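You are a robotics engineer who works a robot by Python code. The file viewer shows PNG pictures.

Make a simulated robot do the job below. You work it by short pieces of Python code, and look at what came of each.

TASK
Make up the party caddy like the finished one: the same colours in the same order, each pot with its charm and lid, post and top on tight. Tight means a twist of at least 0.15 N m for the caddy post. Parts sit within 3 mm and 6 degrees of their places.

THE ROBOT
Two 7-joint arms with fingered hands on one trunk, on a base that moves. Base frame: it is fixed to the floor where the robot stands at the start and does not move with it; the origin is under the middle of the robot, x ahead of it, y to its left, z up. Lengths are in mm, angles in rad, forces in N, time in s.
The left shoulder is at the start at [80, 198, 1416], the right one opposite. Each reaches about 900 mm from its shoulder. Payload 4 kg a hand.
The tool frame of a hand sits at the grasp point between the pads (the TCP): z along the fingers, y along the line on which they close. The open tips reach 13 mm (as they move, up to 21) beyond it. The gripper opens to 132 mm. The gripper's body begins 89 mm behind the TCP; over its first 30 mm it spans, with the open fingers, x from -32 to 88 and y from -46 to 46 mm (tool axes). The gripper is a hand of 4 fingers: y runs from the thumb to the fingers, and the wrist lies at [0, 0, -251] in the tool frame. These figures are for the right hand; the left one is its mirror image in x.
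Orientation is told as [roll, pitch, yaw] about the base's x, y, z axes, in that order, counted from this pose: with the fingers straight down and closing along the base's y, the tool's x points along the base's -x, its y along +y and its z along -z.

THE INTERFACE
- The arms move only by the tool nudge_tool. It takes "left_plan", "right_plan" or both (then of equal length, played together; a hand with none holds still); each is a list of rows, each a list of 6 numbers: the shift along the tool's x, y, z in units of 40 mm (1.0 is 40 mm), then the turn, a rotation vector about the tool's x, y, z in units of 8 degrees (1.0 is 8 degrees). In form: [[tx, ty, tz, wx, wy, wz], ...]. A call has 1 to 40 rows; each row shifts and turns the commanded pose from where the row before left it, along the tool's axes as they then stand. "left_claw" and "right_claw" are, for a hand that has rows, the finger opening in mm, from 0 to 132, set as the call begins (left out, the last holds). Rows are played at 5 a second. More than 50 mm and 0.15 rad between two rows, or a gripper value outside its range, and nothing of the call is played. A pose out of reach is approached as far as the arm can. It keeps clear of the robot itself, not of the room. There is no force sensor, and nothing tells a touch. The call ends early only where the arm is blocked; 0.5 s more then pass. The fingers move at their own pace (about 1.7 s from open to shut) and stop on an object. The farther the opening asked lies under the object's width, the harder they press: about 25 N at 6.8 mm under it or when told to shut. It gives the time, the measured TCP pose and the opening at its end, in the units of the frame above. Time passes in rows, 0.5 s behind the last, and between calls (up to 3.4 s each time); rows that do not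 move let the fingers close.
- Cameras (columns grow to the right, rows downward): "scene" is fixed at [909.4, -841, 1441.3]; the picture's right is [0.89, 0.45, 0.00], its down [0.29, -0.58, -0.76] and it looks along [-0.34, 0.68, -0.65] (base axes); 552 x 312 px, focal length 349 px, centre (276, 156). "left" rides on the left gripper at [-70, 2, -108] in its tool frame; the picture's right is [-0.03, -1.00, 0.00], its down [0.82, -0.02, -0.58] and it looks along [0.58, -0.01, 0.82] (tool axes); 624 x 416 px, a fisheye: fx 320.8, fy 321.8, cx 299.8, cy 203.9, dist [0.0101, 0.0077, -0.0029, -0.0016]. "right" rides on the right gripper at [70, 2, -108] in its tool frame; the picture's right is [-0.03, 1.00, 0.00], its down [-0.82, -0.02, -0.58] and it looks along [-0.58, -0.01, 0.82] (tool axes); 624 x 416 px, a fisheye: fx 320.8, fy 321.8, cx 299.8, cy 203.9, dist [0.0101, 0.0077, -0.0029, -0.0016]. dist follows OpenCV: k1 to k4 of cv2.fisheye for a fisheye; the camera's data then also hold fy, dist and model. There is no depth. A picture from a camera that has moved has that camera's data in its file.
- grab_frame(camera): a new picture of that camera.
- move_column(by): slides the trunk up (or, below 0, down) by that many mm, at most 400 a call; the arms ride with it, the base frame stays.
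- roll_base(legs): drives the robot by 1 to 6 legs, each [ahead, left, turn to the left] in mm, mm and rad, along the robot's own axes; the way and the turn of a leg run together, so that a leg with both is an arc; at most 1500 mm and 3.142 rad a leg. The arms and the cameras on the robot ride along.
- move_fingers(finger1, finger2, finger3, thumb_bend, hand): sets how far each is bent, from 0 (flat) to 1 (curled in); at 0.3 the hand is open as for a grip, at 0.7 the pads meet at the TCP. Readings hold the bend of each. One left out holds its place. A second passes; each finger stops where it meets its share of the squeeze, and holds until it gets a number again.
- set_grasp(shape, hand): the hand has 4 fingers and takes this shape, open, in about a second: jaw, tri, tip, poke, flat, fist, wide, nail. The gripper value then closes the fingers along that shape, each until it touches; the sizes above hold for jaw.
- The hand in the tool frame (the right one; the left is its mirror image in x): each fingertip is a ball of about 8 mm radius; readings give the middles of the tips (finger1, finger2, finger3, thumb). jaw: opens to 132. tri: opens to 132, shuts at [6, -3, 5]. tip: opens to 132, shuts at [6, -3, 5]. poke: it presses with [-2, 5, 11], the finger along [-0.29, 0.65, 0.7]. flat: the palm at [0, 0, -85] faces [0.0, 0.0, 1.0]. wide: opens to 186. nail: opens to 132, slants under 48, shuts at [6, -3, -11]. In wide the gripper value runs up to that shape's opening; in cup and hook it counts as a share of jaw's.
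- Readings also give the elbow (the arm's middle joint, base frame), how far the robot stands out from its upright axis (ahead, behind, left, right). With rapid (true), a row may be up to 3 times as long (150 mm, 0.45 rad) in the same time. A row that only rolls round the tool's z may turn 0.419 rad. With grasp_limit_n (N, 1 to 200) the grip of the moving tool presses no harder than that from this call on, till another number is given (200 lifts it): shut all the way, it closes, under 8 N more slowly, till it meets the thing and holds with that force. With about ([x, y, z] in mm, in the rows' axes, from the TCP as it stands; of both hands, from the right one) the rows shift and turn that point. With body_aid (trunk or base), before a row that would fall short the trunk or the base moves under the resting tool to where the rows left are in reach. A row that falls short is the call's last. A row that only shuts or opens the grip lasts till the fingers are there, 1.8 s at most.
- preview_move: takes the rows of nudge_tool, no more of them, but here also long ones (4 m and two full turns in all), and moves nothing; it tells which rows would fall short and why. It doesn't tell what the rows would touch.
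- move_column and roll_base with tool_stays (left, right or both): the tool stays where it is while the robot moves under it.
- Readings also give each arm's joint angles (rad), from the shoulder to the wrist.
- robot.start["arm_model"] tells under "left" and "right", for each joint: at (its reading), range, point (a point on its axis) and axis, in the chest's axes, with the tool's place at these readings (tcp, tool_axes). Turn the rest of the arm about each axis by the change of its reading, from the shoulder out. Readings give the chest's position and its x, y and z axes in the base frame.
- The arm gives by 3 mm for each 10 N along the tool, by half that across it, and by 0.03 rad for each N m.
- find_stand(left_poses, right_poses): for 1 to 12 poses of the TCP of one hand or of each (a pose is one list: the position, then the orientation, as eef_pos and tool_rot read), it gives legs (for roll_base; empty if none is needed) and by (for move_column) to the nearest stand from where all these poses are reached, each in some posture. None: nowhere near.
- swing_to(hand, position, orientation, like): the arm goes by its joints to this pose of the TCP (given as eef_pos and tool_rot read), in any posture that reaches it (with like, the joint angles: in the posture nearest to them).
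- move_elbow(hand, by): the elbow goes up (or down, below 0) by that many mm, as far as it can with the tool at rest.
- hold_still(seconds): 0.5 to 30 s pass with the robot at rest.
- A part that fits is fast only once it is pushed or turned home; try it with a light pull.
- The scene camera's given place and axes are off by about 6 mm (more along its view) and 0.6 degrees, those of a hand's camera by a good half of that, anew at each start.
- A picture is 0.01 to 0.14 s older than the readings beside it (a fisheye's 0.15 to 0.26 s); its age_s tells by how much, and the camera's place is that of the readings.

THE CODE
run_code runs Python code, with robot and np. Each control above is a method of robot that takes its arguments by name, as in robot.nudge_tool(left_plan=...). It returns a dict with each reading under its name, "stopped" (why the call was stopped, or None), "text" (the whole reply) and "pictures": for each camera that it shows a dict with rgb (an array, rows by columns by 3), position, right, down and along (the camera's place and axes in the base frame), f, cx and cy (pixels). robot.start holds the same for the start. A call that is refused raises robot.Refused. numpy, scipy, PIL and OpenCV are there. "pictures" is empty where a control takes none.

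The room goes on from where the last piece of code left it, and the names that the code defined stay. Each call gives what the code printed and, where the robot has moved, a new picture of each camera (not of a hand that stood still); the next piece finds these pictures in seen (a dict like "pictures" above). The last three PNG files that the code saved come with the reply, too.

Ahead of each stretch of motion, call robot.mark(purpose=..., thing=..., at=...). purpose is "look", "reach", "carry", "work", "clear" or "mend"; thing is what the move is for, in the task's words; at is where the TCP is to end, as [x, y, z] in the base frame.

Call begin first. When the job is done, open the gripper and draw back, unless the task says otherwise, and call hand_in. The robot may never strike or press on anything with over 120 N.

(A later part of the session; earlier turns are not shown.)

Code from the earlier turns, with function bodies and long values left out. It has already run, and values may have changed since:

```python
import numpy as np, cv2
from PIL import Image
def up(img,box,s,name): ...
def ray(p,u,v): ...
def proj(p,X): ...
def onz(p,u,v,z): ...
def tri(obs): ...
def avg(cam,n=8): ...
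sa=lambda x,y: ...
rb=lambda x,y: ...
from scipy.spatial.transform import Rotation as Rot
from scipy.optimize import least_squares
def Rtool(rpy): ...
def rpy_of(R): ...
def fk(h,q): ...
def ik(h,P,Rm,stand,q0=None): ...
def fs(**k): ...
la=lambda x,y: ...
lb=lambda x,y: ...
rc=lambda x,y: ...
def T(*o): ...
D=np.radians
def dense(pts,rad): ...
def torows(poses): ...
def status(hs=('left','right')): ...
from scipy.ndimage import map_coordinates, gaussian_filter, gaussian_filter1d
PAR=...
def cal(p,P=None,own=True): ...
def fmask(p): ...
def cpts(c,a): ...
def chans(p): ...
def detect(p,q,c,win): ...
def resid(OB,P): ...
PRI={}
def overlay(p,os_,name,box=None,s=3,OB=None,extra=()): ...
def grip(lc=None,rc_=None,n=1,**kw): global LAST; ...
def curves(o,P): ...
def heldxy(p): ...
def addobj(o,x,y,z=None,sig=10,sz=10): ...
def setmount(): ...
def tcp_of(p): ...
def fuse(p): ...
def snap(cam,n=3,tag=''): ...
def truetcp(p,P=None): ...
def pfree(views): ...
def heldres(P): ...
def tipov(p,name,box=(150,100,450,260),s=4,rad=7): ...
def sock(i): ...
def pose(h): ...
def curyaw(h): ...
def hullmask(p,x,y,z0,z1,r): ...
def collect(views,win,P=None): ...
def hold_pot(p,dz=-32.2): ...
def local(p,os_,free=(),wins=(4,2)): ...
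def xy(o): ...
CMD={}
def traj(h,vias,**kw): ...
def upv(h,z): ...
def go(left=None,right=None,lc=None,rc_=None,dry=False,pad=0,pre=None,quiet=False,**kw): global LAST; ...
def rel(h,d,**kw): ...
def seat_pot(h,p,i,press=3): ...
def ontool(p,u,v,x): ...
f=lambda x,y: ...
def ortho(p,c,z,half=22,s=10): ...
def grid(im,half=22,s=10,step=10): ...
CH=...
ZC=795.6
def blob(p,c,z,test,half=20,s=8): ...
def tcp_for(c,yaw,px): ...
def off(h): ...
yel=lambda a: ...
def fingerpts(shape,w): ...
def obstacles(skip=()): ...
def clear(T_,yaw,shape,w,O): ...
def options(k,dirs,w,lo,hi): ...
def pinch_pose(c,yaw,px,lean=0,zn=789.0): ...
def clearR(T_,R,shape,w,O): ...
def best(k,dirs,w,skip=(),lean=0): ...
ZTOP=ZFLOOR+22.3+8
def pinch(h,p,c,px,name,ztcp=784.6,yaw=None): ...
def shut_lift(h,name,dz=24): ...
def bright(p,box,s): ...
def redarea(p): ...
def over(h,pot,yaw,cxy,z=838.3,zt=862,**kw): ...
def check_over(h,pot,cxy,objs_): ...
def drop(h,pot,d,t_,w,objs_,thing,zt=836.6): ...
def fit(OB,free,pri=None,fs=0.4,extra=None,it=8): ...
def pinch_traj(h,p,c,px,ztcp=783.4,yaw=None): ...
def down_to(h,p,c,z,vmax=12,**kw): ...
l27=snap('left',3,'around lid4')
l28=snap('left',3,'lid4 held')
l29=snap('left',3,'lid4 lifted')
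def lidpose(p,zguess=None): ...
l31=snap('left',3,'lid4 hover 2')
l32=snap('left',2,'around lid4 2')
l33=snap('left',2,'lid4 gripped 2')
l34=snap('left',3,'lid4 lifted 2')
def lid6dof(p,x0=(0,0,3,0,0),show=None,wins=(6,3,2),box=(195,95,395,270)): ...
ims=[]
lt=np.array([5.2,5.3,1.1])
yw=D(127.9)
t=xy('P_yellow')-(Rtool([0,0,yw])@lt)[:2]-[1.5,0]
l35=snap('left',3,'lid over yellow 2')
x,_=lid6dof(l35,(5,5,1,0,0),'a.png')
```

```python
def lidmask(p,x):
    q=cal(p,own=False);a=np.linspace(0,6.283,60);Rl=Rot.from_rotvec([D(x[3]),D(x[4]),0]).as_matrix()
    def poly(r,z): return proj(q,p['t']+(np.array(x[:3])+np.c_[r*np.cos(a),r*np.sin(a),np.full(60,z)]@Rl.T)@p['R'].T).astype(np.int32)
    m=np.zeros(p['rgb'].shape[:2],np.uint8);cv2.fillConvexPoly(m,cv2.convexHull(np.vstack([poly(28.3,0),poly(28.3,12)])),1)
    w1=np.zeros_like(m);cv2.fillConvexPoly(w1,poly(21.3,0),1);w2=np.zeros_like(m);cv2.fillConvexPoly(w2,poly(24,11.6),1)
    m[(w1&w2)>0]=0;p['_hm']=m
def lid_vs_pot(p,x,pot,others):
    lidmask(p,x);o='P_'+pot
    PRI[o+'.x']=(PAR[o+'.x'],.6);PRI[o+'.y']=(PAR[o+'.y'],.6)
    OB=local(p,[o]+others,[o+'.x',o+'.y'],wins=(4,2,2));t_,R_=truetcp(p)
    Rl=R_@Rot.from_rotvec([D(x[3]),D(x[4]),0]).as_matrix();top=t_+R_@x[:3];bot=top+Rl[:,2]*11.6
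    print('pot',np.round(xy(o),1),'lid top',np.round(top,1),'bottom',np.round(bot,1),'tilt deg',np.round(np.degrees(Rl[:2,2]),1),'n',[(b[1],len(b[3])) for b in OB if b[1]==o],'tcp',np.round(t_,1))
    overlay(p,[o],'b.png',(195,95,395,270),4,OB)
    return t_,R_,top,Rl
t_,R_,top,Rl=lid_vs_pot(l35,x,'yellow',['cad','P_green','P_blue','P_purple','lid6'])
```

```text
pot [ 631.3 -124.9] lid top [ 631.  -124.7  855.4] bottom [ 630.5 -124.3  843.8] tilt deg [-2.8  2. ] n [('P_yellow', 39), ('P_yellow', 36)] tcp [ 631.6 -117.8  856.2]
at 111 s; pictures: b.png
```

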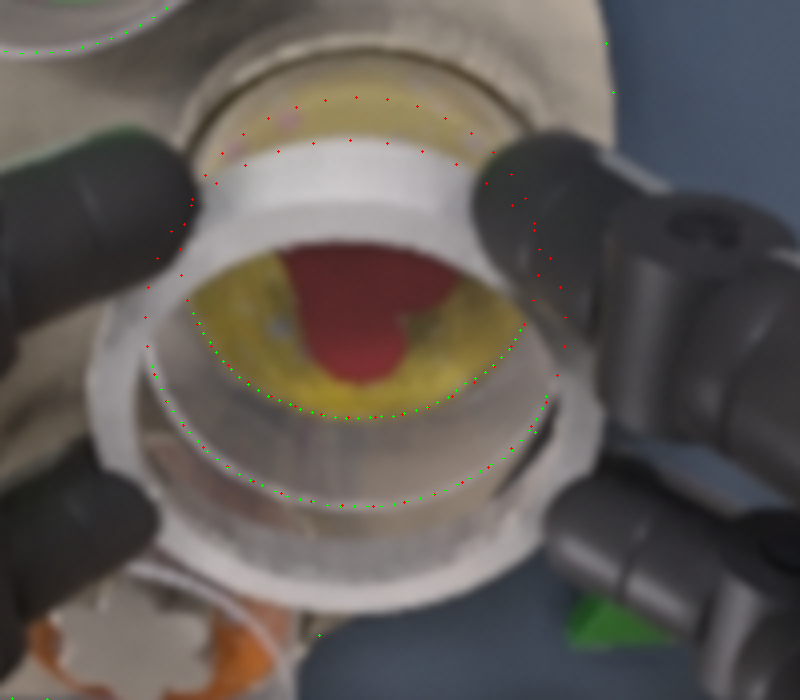

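```python
def lid_traj(h,pot,t_,R_,top,Rl,ztop,k=.75):
    ax=np.cross(Rl[:,2],[0,0,-1]);dR=Rot.from_rotvec(ax*k).as_matrix()
    Tn=np.r_[xy('P_'+pot),ztop]+dR@(t_-top);d=Tn-t_
    e=rpy_of(dR@Rtool(CMD[h][1]));e[2]+=2*np.pi*np.round((CMD[h][1][2]-e[2])/(2*np.pi))
    T_=CMD[h][0]+d;print('shift',np.round(d,1),'tilt',np.round(e,3))
    L=-d[2]
    return traj(h,[[T_[0],T_[1],CMD[h][0][2]-3],T_],yaw=e[2],tilt=e[:2],rad=2,vmax=4,acc=3,rot=(0,min(.9,4/L)))
robot.mark(purpose='work',thing='lid',at=[631.8,-118,839])
go(left=lid_traj('left','yellow',t_,R_,top,Rl,838.4-2))
l36=snap('left',3,'lid on yellow')
x,_=lid6dof(l36,(5,5,0.5,0,-2),'a.png')
lidmask(l36,x);local(l36,['cad','P_green','P_blue','P_purple','lid6','lid3']);t_,R_=truetcp(l36)
def lidworld(p,x):
    t_,R_=truetcp(p);Rl=R_@Rot.from_rotvec([D(x[3]),D(x[4]),0]).as_matrix();top=t_+R_@x[:3]
    print('lid top',np.round(top,1),'tilt',np.round(np.degrees(Rl[:2,2]),1),'tcp',np.round(t_,1),'cmd',np.round(CMD[p['cam']][0],1));return top
lidworld(l36,x)
```

```text
shift [  0.3  -0.2 -19.1] tilt [-0.013  0.043  2.232]
5 rows; err {'left': [0.9, 0.6, 1.9]}
left [632.4, -117.4, 838.8] [-0.015, 0.042, 2.232] w 30.9 tips [[-19.1, 27.6, 4.9], [17.9, 33.9, 4.6], [18.0, -25.2, 2.6], [-18.2, -14.8, 3.9]] q [-0.445, 0.077, 0.433, 1.525, 2.059, 2.635, -0.105]
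t 112.7 chest z 1283.9 stopped None
lid in tool [ 5.4  5.   0.8 -1.  -2.5] n [54, 21, 51] res 0.15
lid top [ 631.4 -124.9  839.1] tilt [-0.1 -0.1] tcp [ 631.9 -117.5  839.7] cmd [ 631.5 -118.   836.9]
at 113 s; pictures: scene, left, a.png
```

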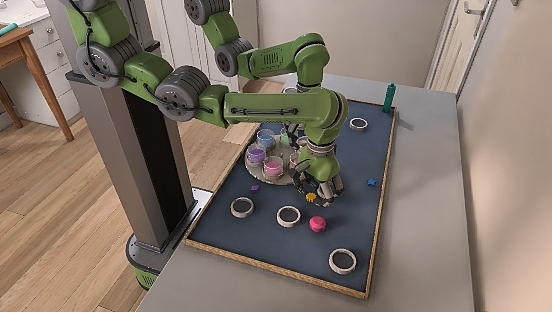

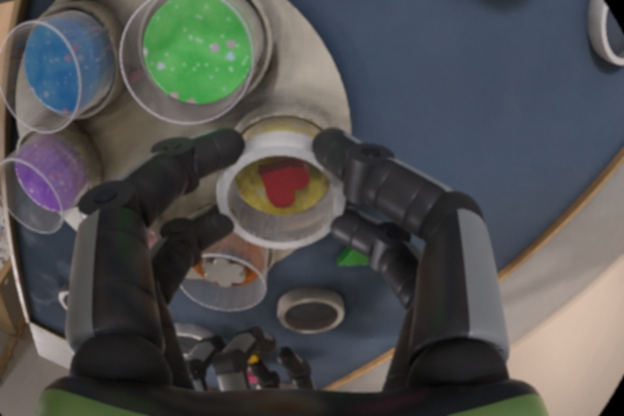

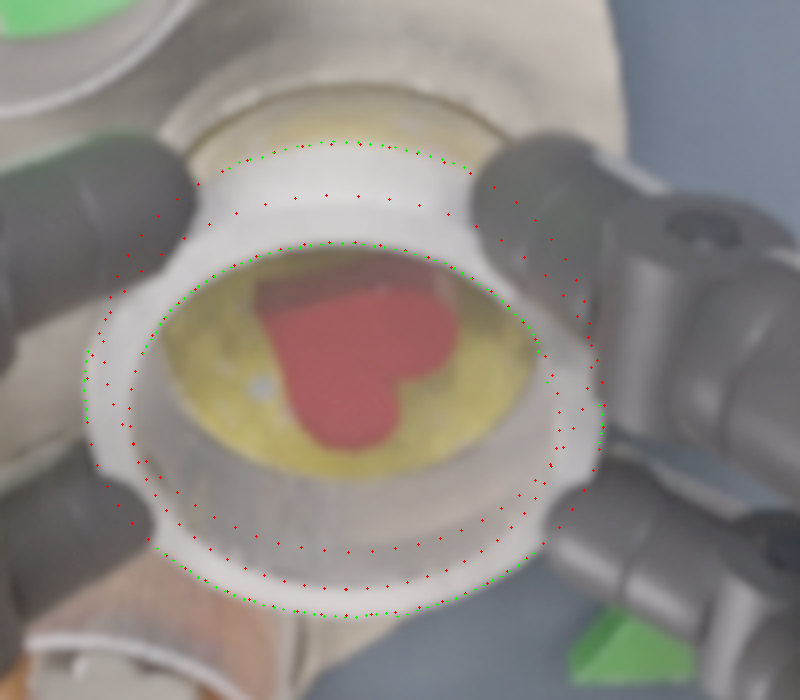

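```python
robot.mark(purpose='work',thing='lid',at=[631.8,-118,838])
go(left=rel('left',[0,0,-5],vmax=2.5,acc=3),lc=0,grasp_limit_n=22)
l37=snap('left',3,'lid pressed')
x,_=lid6dof(l37,(5,5,0.5,0,-2),'a.png')
lidmask(l37,x);local(l37,['cad','P_green','P_blue','P_purple','lid6','lid3']);lidworld(l37,x)
```

```text
3 rows; err {'left': [1.1, -0.0, 6.3]}
left [632.6, -118.0, 838.2] [-0.016, 0.049, 2.233] w 31.0 tips [[-18.1, 26.0, 4.1], [17.8, 31.9, 5.0], [17.1, -23.6, 1.7], [-19.1, -12.8, 4.3]] q [-0.442, 0.079, 0.422, 1.532, 2.075, 2.621, -0.094]
t 113.8 chest z 1283.8 stopped None
lid in tool [ 5.7  5.2 -0.4 -1.  -2.9] n [47, 17, 51] res 0.12
lid top [ 631.3 -124.7  839.3] tilt [-0.2  0. ] tcp [ 631.9 -117.1  838.7] cmd [ 631.5 -118.   831.9]
at 114 s; pictures: scene, a.png
```

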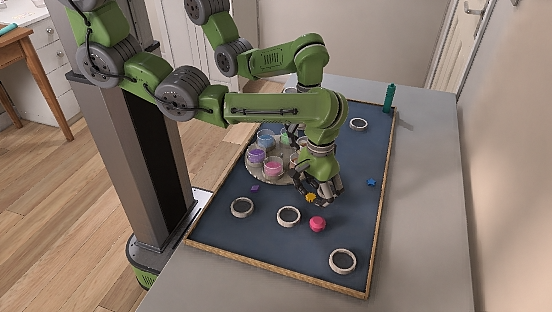

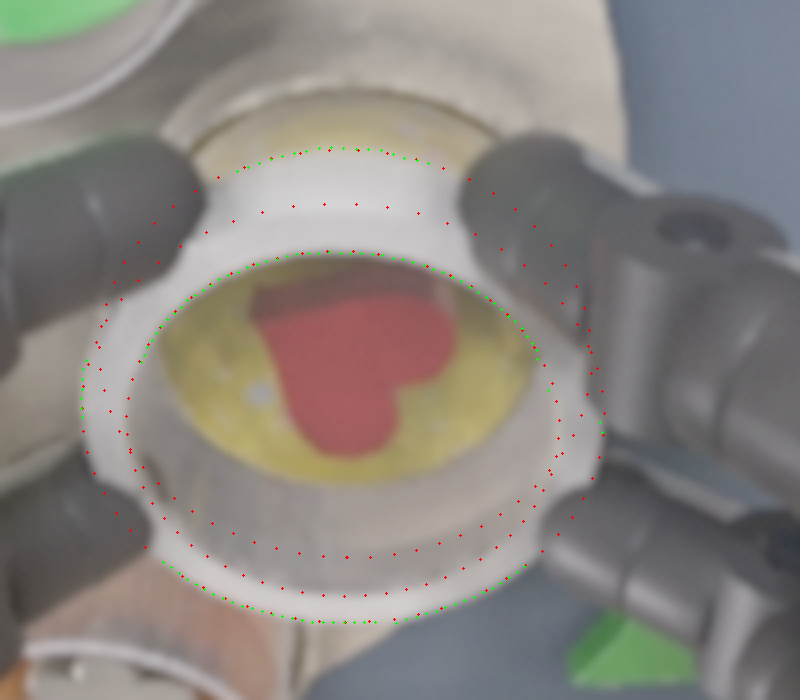

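```python
robot.mark(purpose='work',thing='lid',at=[631.8,-118,843])
go(left=rel('left',[0,0,11.5],vmax=4,acc=3))
l38=snap('left',3,'lid pulled')
x,_=lid6dof(l38,(5,5,0.5,0,-2))
lidmask(l38,x);local(l38,['cad','P_green','P_blue','P_purple','lid6','lid3']);lidworld(l38,x)
Image.fromarray(np.hstack([bright(p,(205,95,385,270),4) for p in(l37,l38)])).save('a.png')
```

```text
4 rows; err {'left': [0.8, 0.3, -1.1]}
left [632.3, -117.7, 842.3] [-0.015, 0.041, 2.233] w 30.9 tips [[-17.9, 24.2, 4.4], [17.8, 31.9, 5.0], [17.1, -23.6, 1.7], [-19.1, -14.1, 4.3]] q [-0.445, 0.066, 0.454, 1.524, 2.039, 2.66, -0.124]
t 115.1 chest z 1283.1 stopped None
lid in tool [ 5.7  5.   0.8 -0.8 -2.8] n [49, 19, 42] res 0.11
lid top [ 631.2 -124.6  841.1] tilt [-0.3  0.3] tcp [ 631.6 -117.   841.7] cmd [ 631.5 -118.   843.4]
at 115 s; pictures: scene, left, a.png
```

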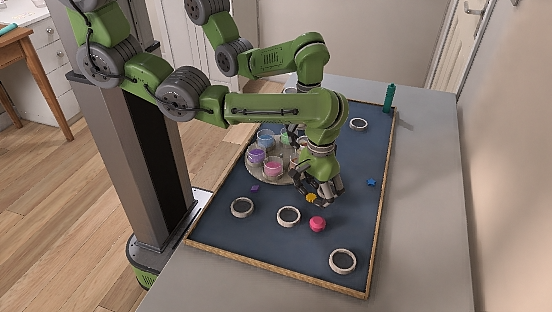

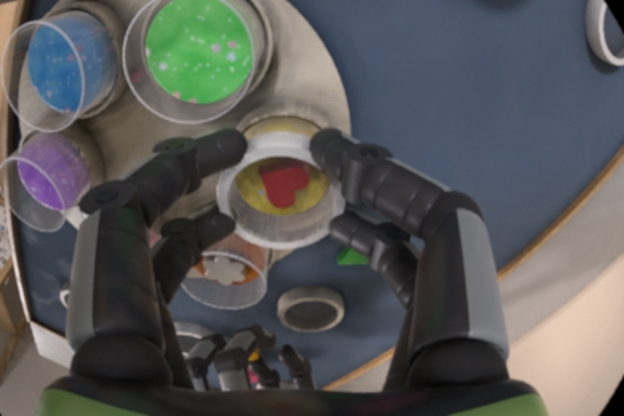

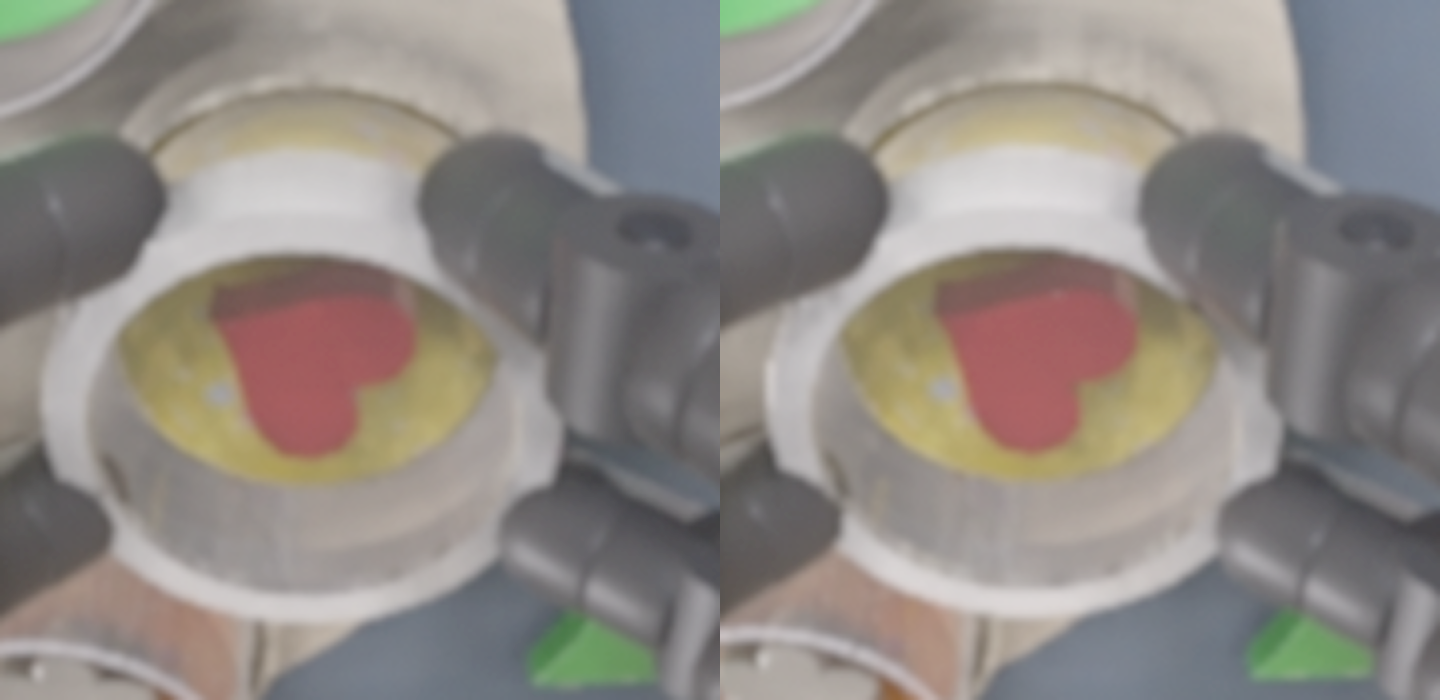

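```python
def fillgap(p,x):
    """lid top minus filling top, assuming the pot is under the lid's centre"""
    t_,R_=truetcp(p);top=t_+R_@x[:3];Rl=R_@Rot.from_rotvec([D(x[3]),D(x[4]),0]).as_matrix();c=top+Rl[:,2]*21;lidmask(p,x)
    o=f"P_g{p['id']}";addobj(o,c[0],c[1],top[2]-43.5,sz=10)
    for w in(5,2): OB=[b for b in collect([(p,[o])],w) if b[2]==1];fit(OB,[o+'.z'])
    return round(top[2]-PAR[o+'.z']-PAR['fillH'],1)
for p in(l36,l37,l38):
    x,_=lid6dof(p,(5,5,0.5,0,-2));print('gap',fillgap(p,x),'fused',np.round(p['t'],1))
    q=cal(p);ks=[o+'.z' for o in('P_green','P_blue','P_purple','P_orange')];sv={k:PAR[k] for k in ks}
    local(p,['lid6','lid3']);print('  static only',np.round(truetcp(p)[0],1))
    for k in ks: PRI[k]=(PAR[k],5)
    OB=collect([(p,['P_green','P_blue','P_purple','P_orange'])],2);fit(OB,ks);print('  pot z',[round(PAR[k],1) for k in ks]);PAR.update(sv)
```

```text
lid in tool [ 5.4  5.   0.8 -1.  -2.5] n [54, 21, 51] res 0.15
gap 20.8 fused [ 632.3 -117.9  839.8]
  static only [ 632.  -117.5  839.8]
  pot z [795.5, 795.5, 795.5, 795.2]
lid in tool [ 5.7  5.2 -0.4 -1.  -2.9] n [47, 17, 51] res 0.12
gap 20.8 fused [ 632.2 -117.7  838.7]
  static only [ 632.  -117.2  838.8]
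  pot z [795.6, 795.6, 795.5, 795.1]
lid in tool [ 5.7  5.   0.8 -0.8 -2.8] n [49, 19, 42] res 0.11
gap 20.9 fused [ 632.  -117.2  842.5]
  static only [ 631.6 -117.1  841.7]
  pot z [795.5, 795.4, 795.3, 795.2]
at 115 s; pictures: none, as the robot has not moved
```

```python
robot.mark(purpose='clear',thing='lid',at=[631.8,-118,839])
go(left=rel('left',[0,0,-4.5],vmax=3,acc=3),quiet=True)
grip(lc=58)
l=xy('lid6');cxy=(18.3,-1.2)
tl=traj('left',[upv('left',868),[*l,868],[*l,826]],yaw=D(100),rad=[(20,40),(50,28)],rot=(22,-20),vmax=40,acc=12)
tr_=over('right','blue',D(68.8),cxy,thing='yellow sun charm',r0=25,r1=40)
print(tl[0],tr_[0])
go(tl+('early',),tr_,pre={'right':3},lc=58)
l39=snap('left',3,'lid6 hover')
OBJ=['cad','P_blue','P_purple','P_pink','P_green','ref','rlid2','rlid3']
p,d,t_=check_over('right','blue',cxy,OBJ)
```

```text
left [630.1, -118.7, 835.6] [-0.011, 0.04, 2.233] w 60.8 tips [[-18.5, 37.9, 5.3], [17.9, 42.9, 5.2], [18.2, -38.3, 5.2], [-19.1, -37.2, 5.1]] q [-0.445, 0.073, 0.429, 1.527, 2.063, 2.632, -0.101]
t 117.5 chest z 1282.9 stopped None
9.785043413468161 11.851468170335572
15 rows; err {'left': [-0.5, 0.5, 0.7], 'right': [-2.1, 0.5, -0.1]}
left [725.3, 89.0, 826.7] [0.003, -0.002, 1.749] w 58.2 tips [[-17.9, 36.6, 5.5], [18.3, 37.0, 5.3], [17.8, -36.5, 5.1], [-19.1, -37.2, 5.1]] q [0.012, 0.298, 0.532, 0.997, 2.288, 2.313, -0.808]
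right [516.1, -123.2, 838.2] [0.005, -0.003, 1.207] w 18.6 tips [[18.5, 18.9, -9.7], [-17.7, 14.7, -11.0], [-18.5, -15.8, -11.6], [18.1, -20.1, -10.2]] q [-0.679, -0.564, 1.232, 1.213, 2.236, 2.402, 0.255]
t 121.7 chest z 1284.3 stopped None
tcp [ 515.8 -122.9  839.6] needs [ 2.3 -0.8]
at 122 s; pictures: scene, right, left, a.png
```

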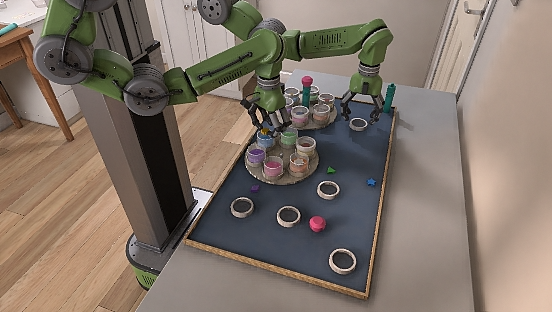

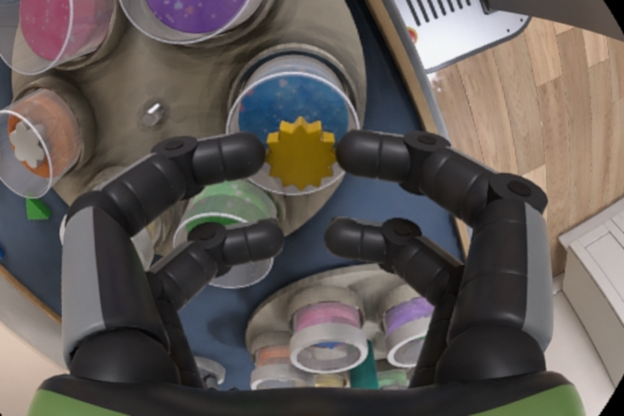

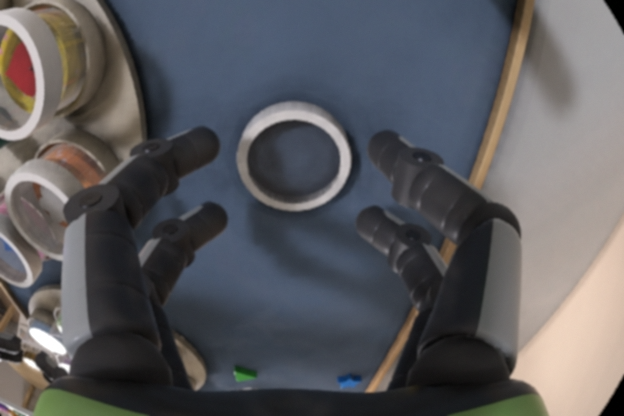

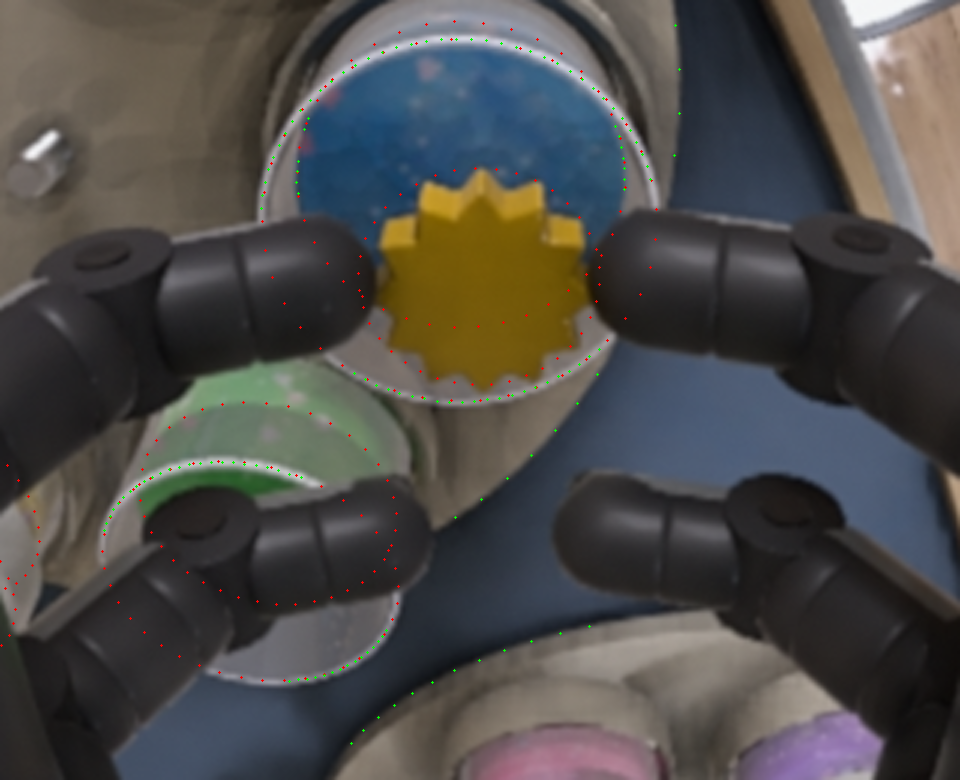

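```python
p=drop('right','blue',d,t_,32,OBJ,'yellow sun charm')
yw=D(100.8);c=CH['dia']+1.5*np.array([np.cos(yw),np.sin(yw)])+[.5,0];t=tcp_for(c,yw,-18)
print(clearR(*pinch_pose(c,yw,-18),'nail',27,obstacles(['dia'])),clearR(*pinch_pose(c,yw,-18),'nail',5,obstacles(['dia'])))
robot.mark(purpose='reach',thing='purple diamond charm',at=[*t,785])
go(right=traj('right',[upv('right',858),[*t,858],[*t,812]],yaw=yw,rad=[(18,40),(25,25)],rot=(20,-40),vmax=38,acc=11),rc_=27)
r25=snap('right',3,'dia hover')
OB=local(r25,['lid1','lid2','cad','P_pink','P_purple','P_orange']);t_,R_=truetcp(r25);print('pinch',np.round(t_+R_@[-18,0,-11],1),c)
Image.fromarray(grid(ortho(r25,CH['dia'],ZC,20,12),20,12,5)).save('b.png')
```

```text
right [519.4, -124.2, 835.8] [0.005, -0.003, 1.207] w 31.8 tips [[17.3, 24.7, -11.1], [-18.4, 23.5, -11.0], [-17.6, -24.3, -11.6], [19.4, -23.7, -11.3]] q [-0.672, -0.559, 1.222, 1.211, 2.243, 2.389, 0.257]
t 123.8 chest z 1284.3 stopped None
(1.1, 'lid1') (-0.9, 'lid1')
10 rows; err {'right': [-0.1, -0.5, -0.2]}
right [573.0, -325.2, 811.8] [0.004, -0.002, 1.762] w 25.7 tips [[18.7, 20.3, -11.0], [-17.5, 19.7, -11.6], [-18.5, -20.9, -10.9], [18.7, -21.0, -10.0]] q [-0.035, -0.801, 1.316, 1.269, 2.344, 2.236, -0.833]
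t 126.1 chest z 1281.4 stopped None
pinch [ 568.9 -307.1  825.3] [ 569.71892803 -307.02656912]
at 126 s; pictures: scene, right, a.png, b.png
```

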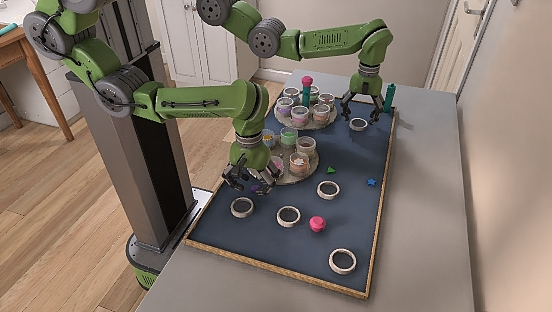

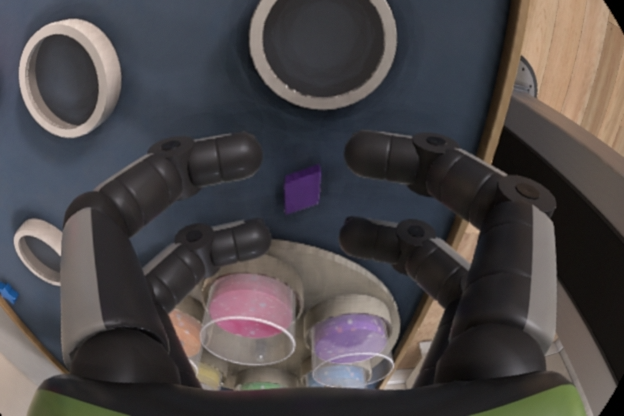

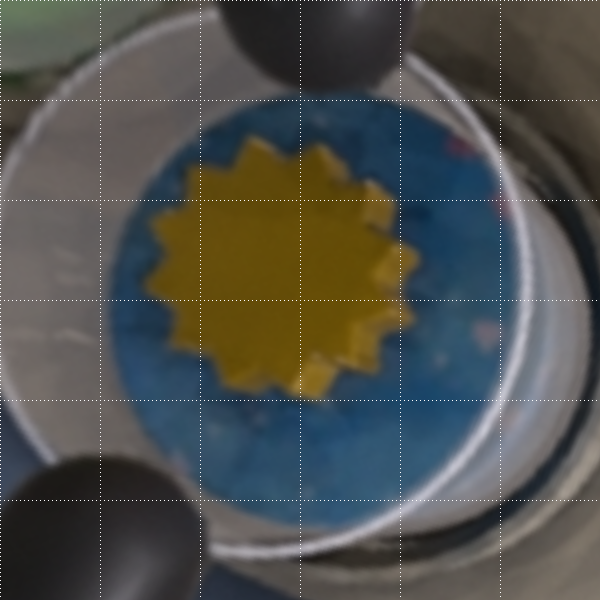

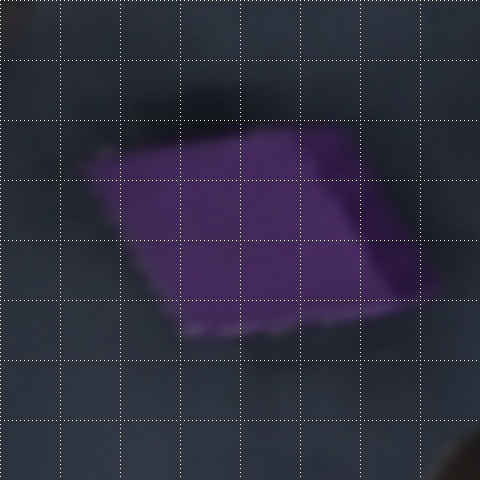

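```python
CH['dia']=np.array([570.2,-308.6]);CH.pop('sun');CH.pop('red')
yw=D(99.5);c=CH['dia']+2.3*np.array([np.cos(yw),np.sin(yw)])
robot.mark(purpose='reach',thing='purple diamond charm',at=[*tcp_for(c,yw,-18),785])
go(right=pinch_traj('right',r25,c,-18,ztcp=784.0,yaw=yw))
r26=snap('right',3,'dia down');local(r26,['lid1','lid2','cad','P_pink','P_purple']);t_,R_=truetcp(r26);print('pinch',np.round(t_+R_@[-18,0,-11],1),c)
Image.fromarray(tipov(r26,None,(190,100,420,290),5)).save('a.png')
```

```text
right shift [  0.6   0.7 -30.2]
6 rows; err {'right': [-0.6, 1.0, 2.9]}
right [573.1, -323.0, 784.7] [0.002, 0.0, 1.739] w 26.1 tips [[17.3, 22.1, -11.5], [-17.5, 19.7, -11.6], [-18.5, -20.9, -10.9], [18.7, -21.0, -10.0]] q [-0.04, -0.752, 1.22, 1.26, 2.398, 2.145, -0.749]
t 127.6 chest z 1280.6 stopped None
pinch [ 569.1 -305.7  796.5] [ 569.82039051 -306.33154312]
at 128 s; pictures: scene, right, a.png
```

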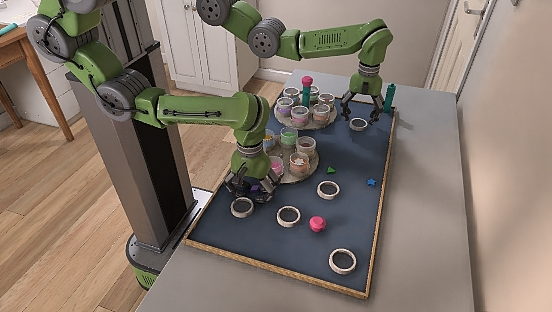

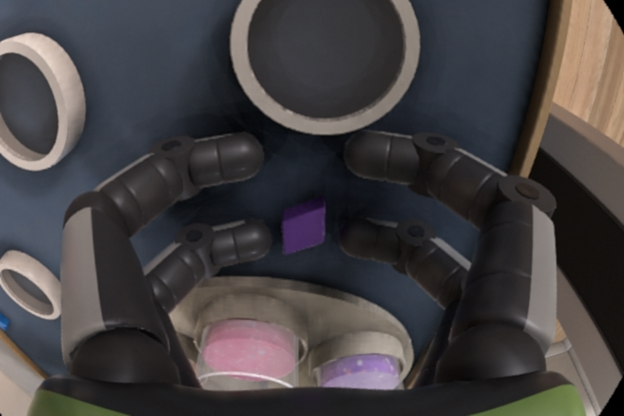

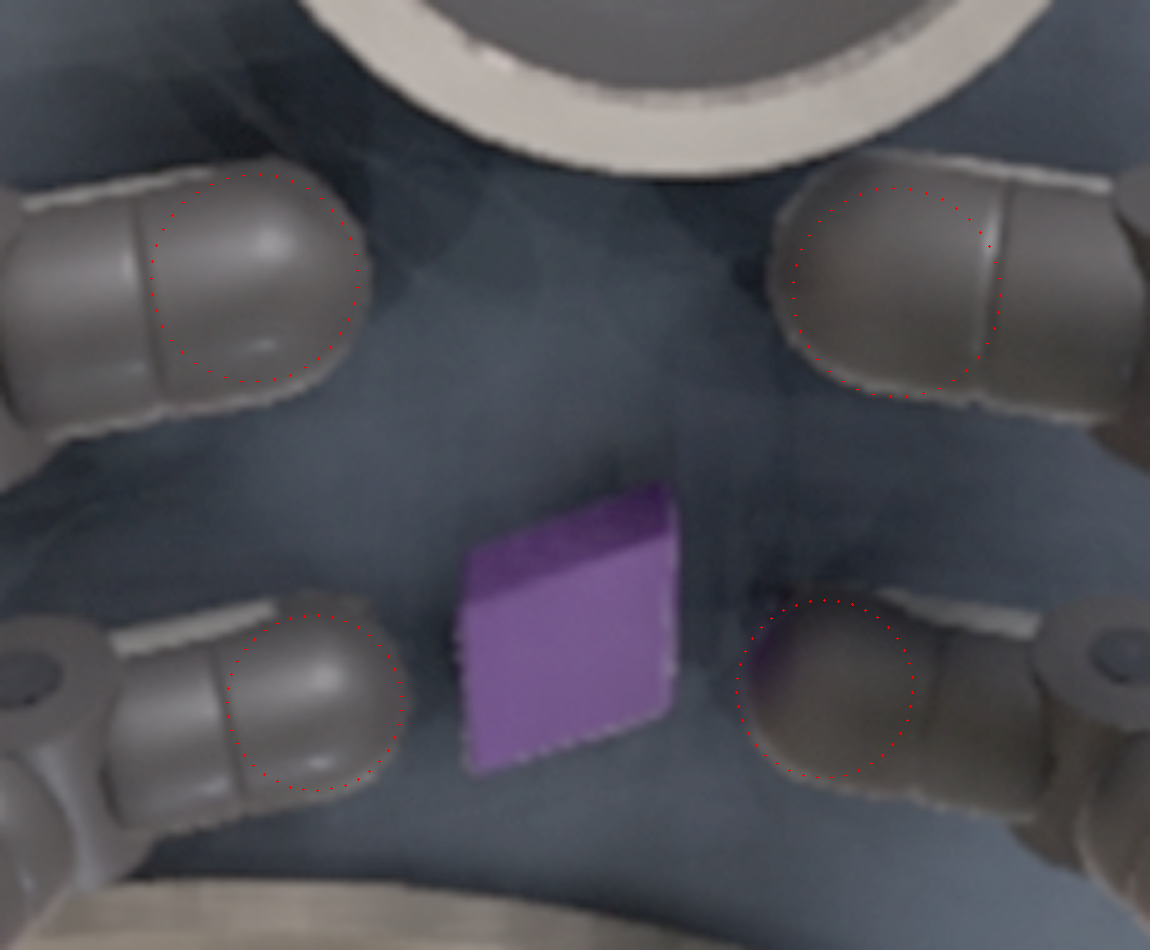

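```python
robot.mark(purpose='reach',thing='purple diamond charm',at=[573,-324.5,785])
go(right=rel('right',[0.5,-1.5,0.3],vmax=3,acc=4),rc_=8,pad=5,grasp_limit_n=6)
r27=snap('right',2,'dia pinched')
robot.mark(purpose='carry',thing='purple diamond charm',at=[573,-324.5,810])
go(right=rel('right',[0,0,26],vmax=7,acc=3))
r28=snap('right',3,'dia lifted')
Image.fromarray(np.hstack([tipov(p,None,(220,120,400,280),4) for p in(r27,r28)])).save('a.png')
```

```text
1 rows; err {'right': [-0.1, -0.1, 1.8]}
right [574.1, -325.6, 783.9] [0.002, -0.002, 1.739] w 12.7 tips [[17.8, 7.6, -13.5], [-18.3, 13.3, -12.0], [-17.7, -14.4, -11.4], [19.3, -13.0, -13.2]] q [-0.033, -0.75, 1.22, 1.258, 2.4, 2.143, -0.754]
t 129.1 chest z 1281.5 stopped None
5 rows; err {'right': [-0.1, 0.4, 2.1]}
right [574.1, -325.1, 810.2] [0.002, 0.0, 1.739] w 11.8 tips [[17.8, 7.6, -13.5], [-18.3, 13.3, -12.0], [-17.7, -14.4, -11.4], [19.3, -13.0, -13.2]] q [-0.03, -0.789, 1.297, 1.272, 2.346, 2.232, -0.812]
t 130.4 chest z 1281.5 stopped None
at 130 s; pictures: scene, right, a.png
```

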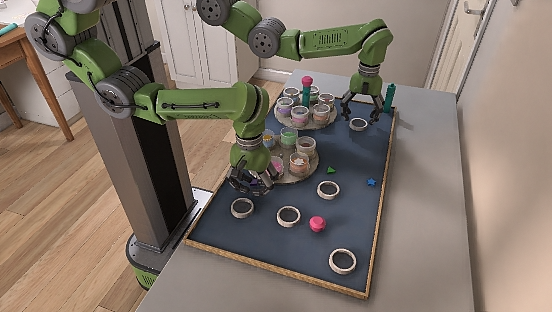

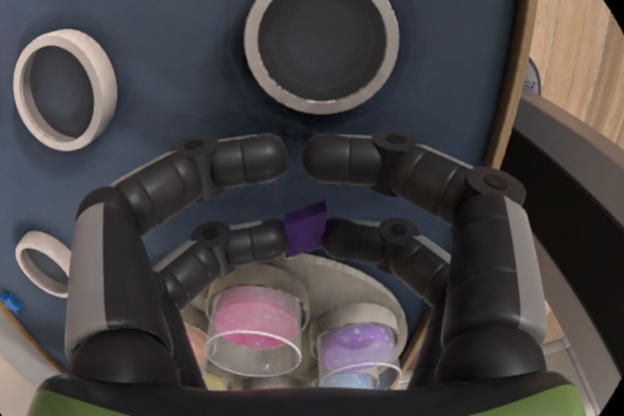

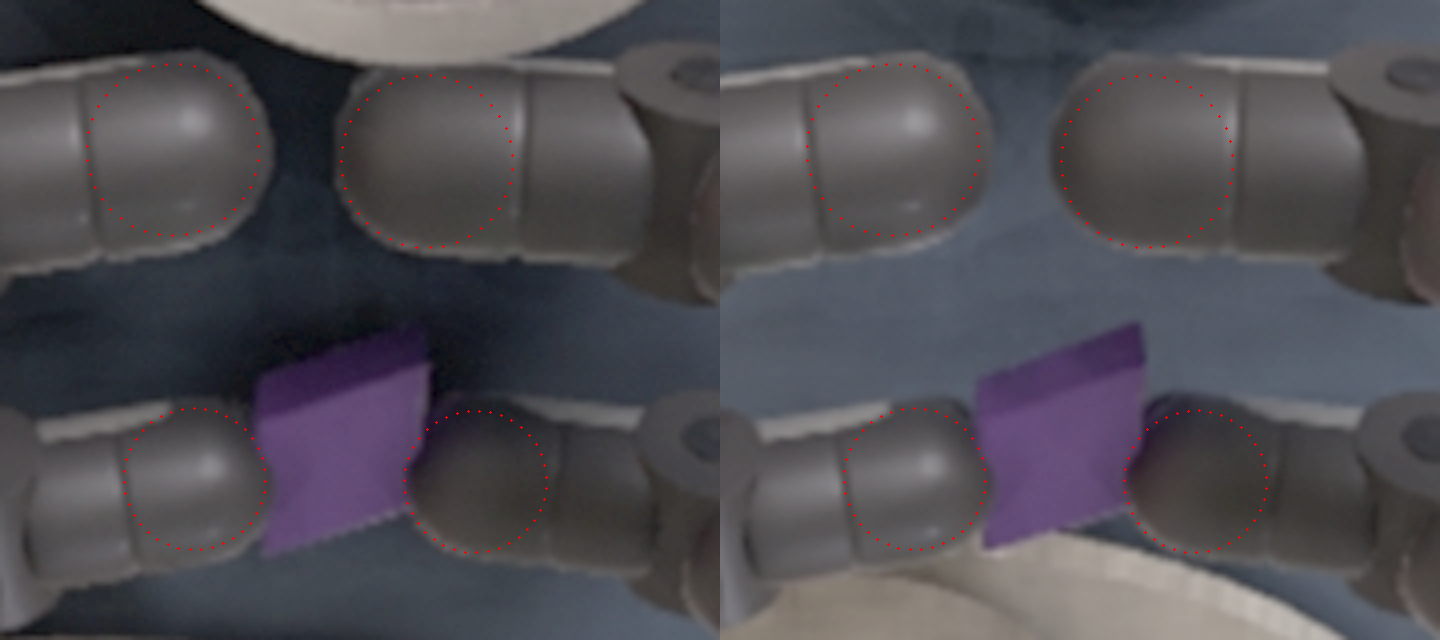

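```python
def ontoolz(p,u,v,z=-10.3):
    q=cal(p,own=False);o,d=ray(q,u,v);o=p['R'].T@(o-p['t']);d=p['R'].T@d
    return np.round(o+d*(z-o[2])/d[2],1)
cxy=ontoolz(r28,305.3,234.4)[:2];print(cxy)
go(right=over('right','green',D(43),cxy,thing='purple diamond charm',r0=18,r1=22,zt=864))
OBJ=['cad','P_blue','P_purple','P_pink','P_green','P_orange','ref','rlid3','rlid4']
p,d,t_=check_over('right','green',cxy,OBJ)
```

```text
[-16.4   0.3]
12 rows; err {'right': [-1.2, 1.2, 0.5]}
right [554.8, -109.5, 838.8] [0.004, 0.006, 0.752] w 11.8 tips [[17.8, 7.6, -13.5], [-18.3, 13.3, -12.0], [-17.7, -14.4, -11.4], [19.3, -13.0, -13.2]] q [-0.634, -0.307, 0.997, 1.251, 2.138, 2.527, 0.571]
t 133.2 chest z 1281.8 stopped None
tcp [ 553.8 -110.3  840.8] needs [ 2.2 -0.5]
at 133 s; pictures: scene, right, a.png
```

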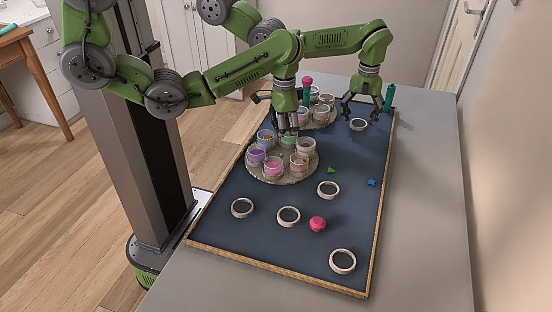

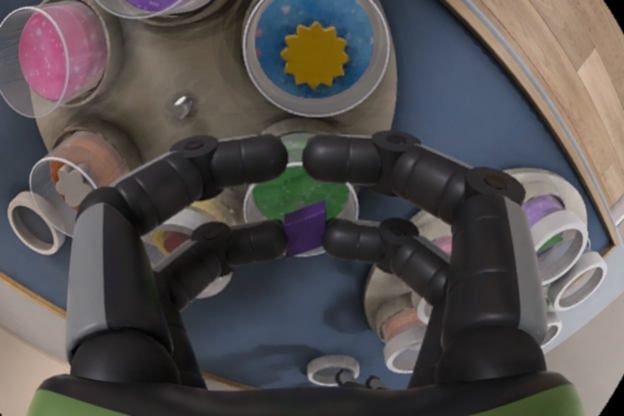

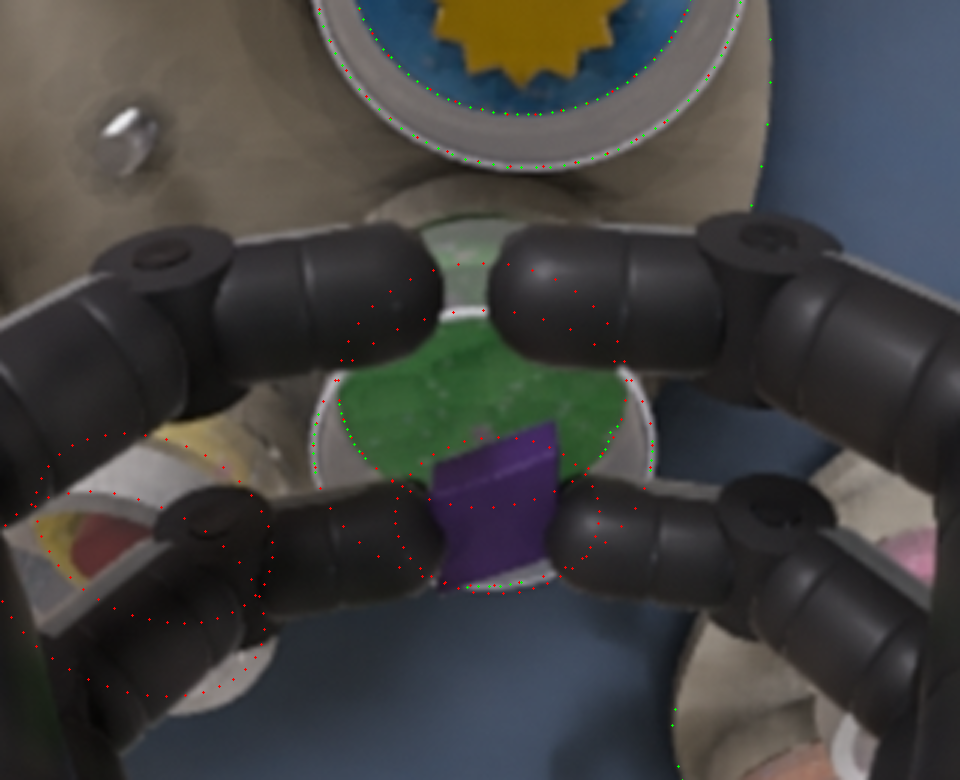

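```python
p=drop('right','green',d,t_,24,OBJ,'purple diamond charm',zt=835.8)
Image.fromarray(np.hstack([grid(ortho(p,xy('P_'+k),ZTOP+.3,30,10),30,10) for k in('green','blue')])).save('a.png')
CH.pop('dia');LD=['lid1','lid2','lid3','lid5','lid6']
_ob=obstacles
def obstacles(skip=()):
    O=_ob(skip)
    for n in LIDDED: O[n]=(*xy('P_'+n),27.5,839)
    return O
LIDDED=['yellow']
for yw in(42.8,101.9,-18.4,161.6):
    print(yw,[(px,clearR(*pinch_pose(CH['tri'],D(yw),px),'nail',32,obstacles(['tri'])),clearR(*pinch_pose(CH['tri'],D(yw),px),'nail',10,obstacles(['tri']))) for px in(18,-18)])
```

```text
right [556.8, -112.5, 834.0] [0.004, 0.004, 0.754] w 23.8 tips [[18.4, 20.0, -10.5], [-17.8, 19.9, -11.3], [-18.5, -20.6, -10.9], [18.3, -19.6, -10.6]] q [-0.627, -0.298, 0.974, 1.255, 2.155, 2.506, 0.578]
t 135.2 chest z 1281.8 stopped None
42.8 [(18, (4.5, 'lid3'), (10.2, 'lid3')), (-18, (-11.8, 'yellow'), (-5.8, 'plate'))]
101.9 [(18, (-12.2, 'yellow'), (-5.5, 'yellow')), (-18, (-5.5, 'orange'), (0.7, 'plate'))]
-18.4 [(18, (-7.2, 'lid3'), (-4.8, 'lid3')), (-18, (-9.1, 'sorange'), (-7.1, 'orange'))]
161.6 [(18, (-9.1, 'sorange'), (-7.1, 'orange')), (-18, (-7.2, 'lid3'), (-4.8, 'lid3'))]
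at 135 s; pictures: scene, right, a.png
```

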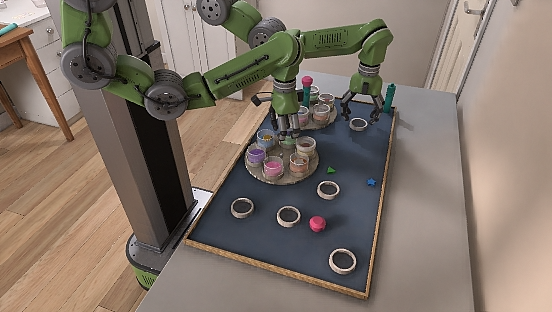

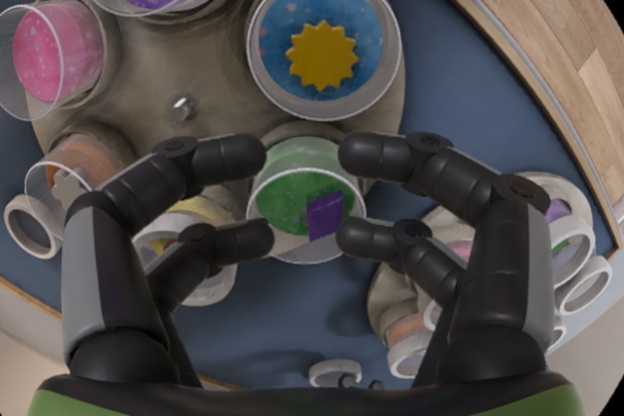

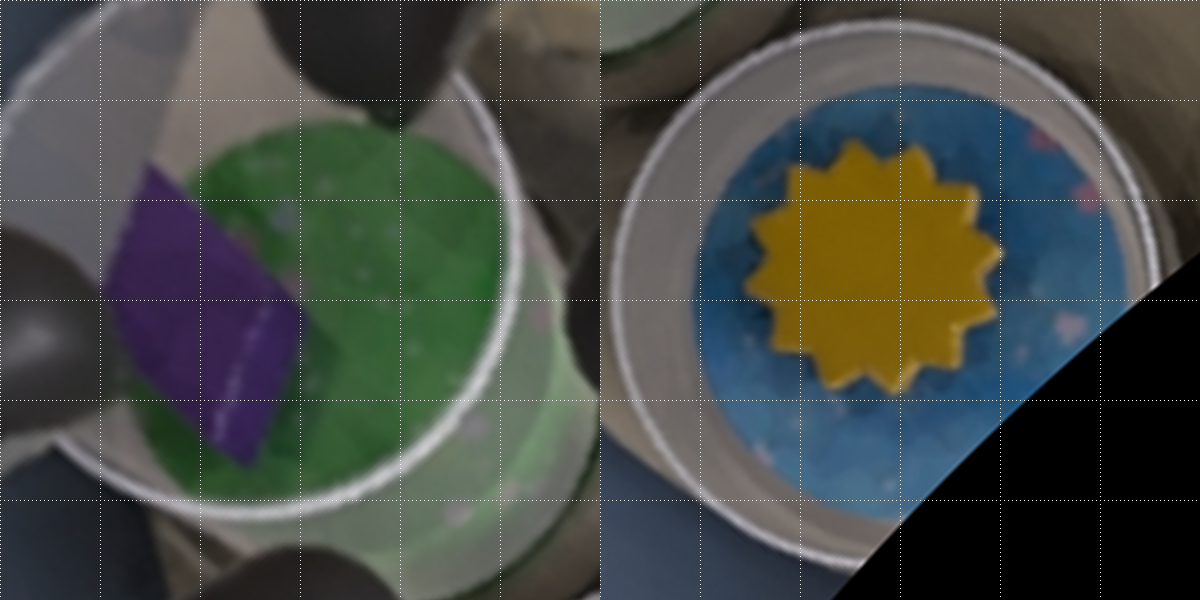

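```python
yw=D(42.8);c=CH['tri']+3.6*np.array([np.cos(D(132.8)),np.sin(D(132.8))]);t=tcp_for(c,yw,18)
robot.mark(purpose='reach',thing='green triangle charm',at=[*t,785])
go(right=traj('right',[upv('right',858),[*t,858],[*t,812]],yaw=yw,rad=[(18,30),(22,25)],vmax=38,acc=11),rc_=33)
r29=snap('right',3,'tri hover')
OB=local(r29,['lid3','cad','P_orange','lid6']);t_,R_=truetcp(r29);print('pinch',np.round(t_+R_@[18,0,-11],1),c)
Image.fromarray(grid(ortho(r29,CH['tri'],ZC,20,12),20,12,5)).save('b.png')
```

```text
10 rows; err {'right': [-0.4, 0.1, -0.9]}
right [731.6, -141.9, 811.1] [0.004, 0.006, 0.754] w 32.5 tips [[17.9, 24.9, -10.6], [-17.6, 25.2, -11.7], [-18.1, -24.8, -11.3], [18.8, -24.6, -10.8]] q [-0.344, 0.291, 0.606, 0.86, 2.372, 2.192, 0.511]
t 137.7 chest z 1282.2 stopped None
pinch [ 717.2 -155.3  823.9] [ 718.7540113  -154.25857249]
at 138 s; pictures: scene, right, b.png
```

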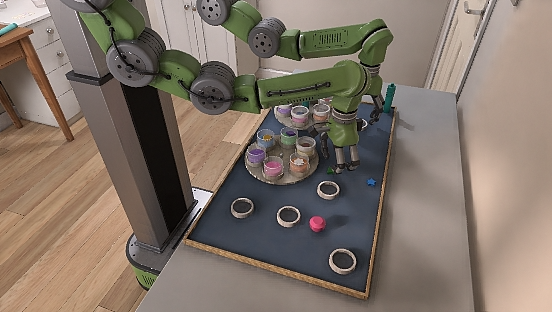

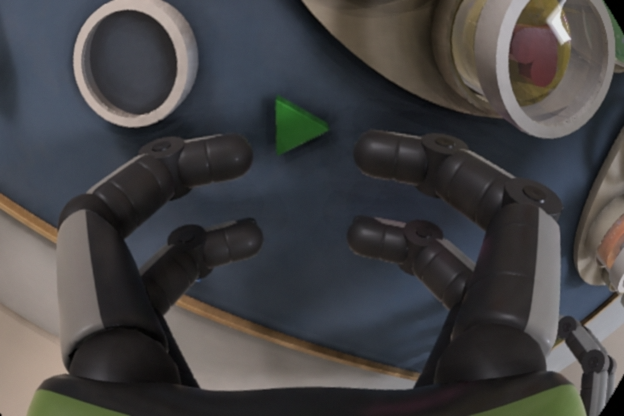

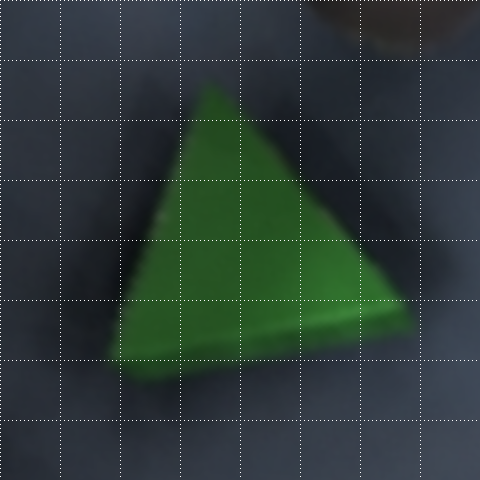

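```python
CH['tri']=np.array([720.6,-157.05]);yw=D(40.3);c=np.array([718.3,-154.3])
robot.mark(purpose='reach',thing='green triangle charm',at=[*tcp_for(c,yw,18),785])
go(right=pinch_traj('right',r29,c,18,ztcp=784.0,yaw=yw))
r30=snap('right',3,'tri down');local(r30,['lid3','cad','P_orange']);t_,R_=truetcp(r30);print('pinch',np.round(t_+R_@[18,0,-11],1),c)
Image.fromarray(tipov(r30,None,(190,100,420,220),5)).save('a.png')
```

```text
right shift [  1.7   0.4 -28.8]
6 rows; err {'right': [-1.5, 0.7, 0.9]}
right [732.1, -140.9, 784.1] [0.003, 0.004, 0.707] w 32.2 tips [[17.9, 24.9, -10.6], [-18.8, 24.8, -11.5], [-18.3, -23.5, -10.6], [18.8, -24.6, -10.8]] q [-0.346, 0.325, 0.515, 0.85, 2.435, 2.086, 0.621]
t 139.1 chest z 1282.2 stopped None
pinch [ 718.1 -152.8  796.5] [ 718.3 -154.3]
at 139 s; pictures: scene, right, a.png
```

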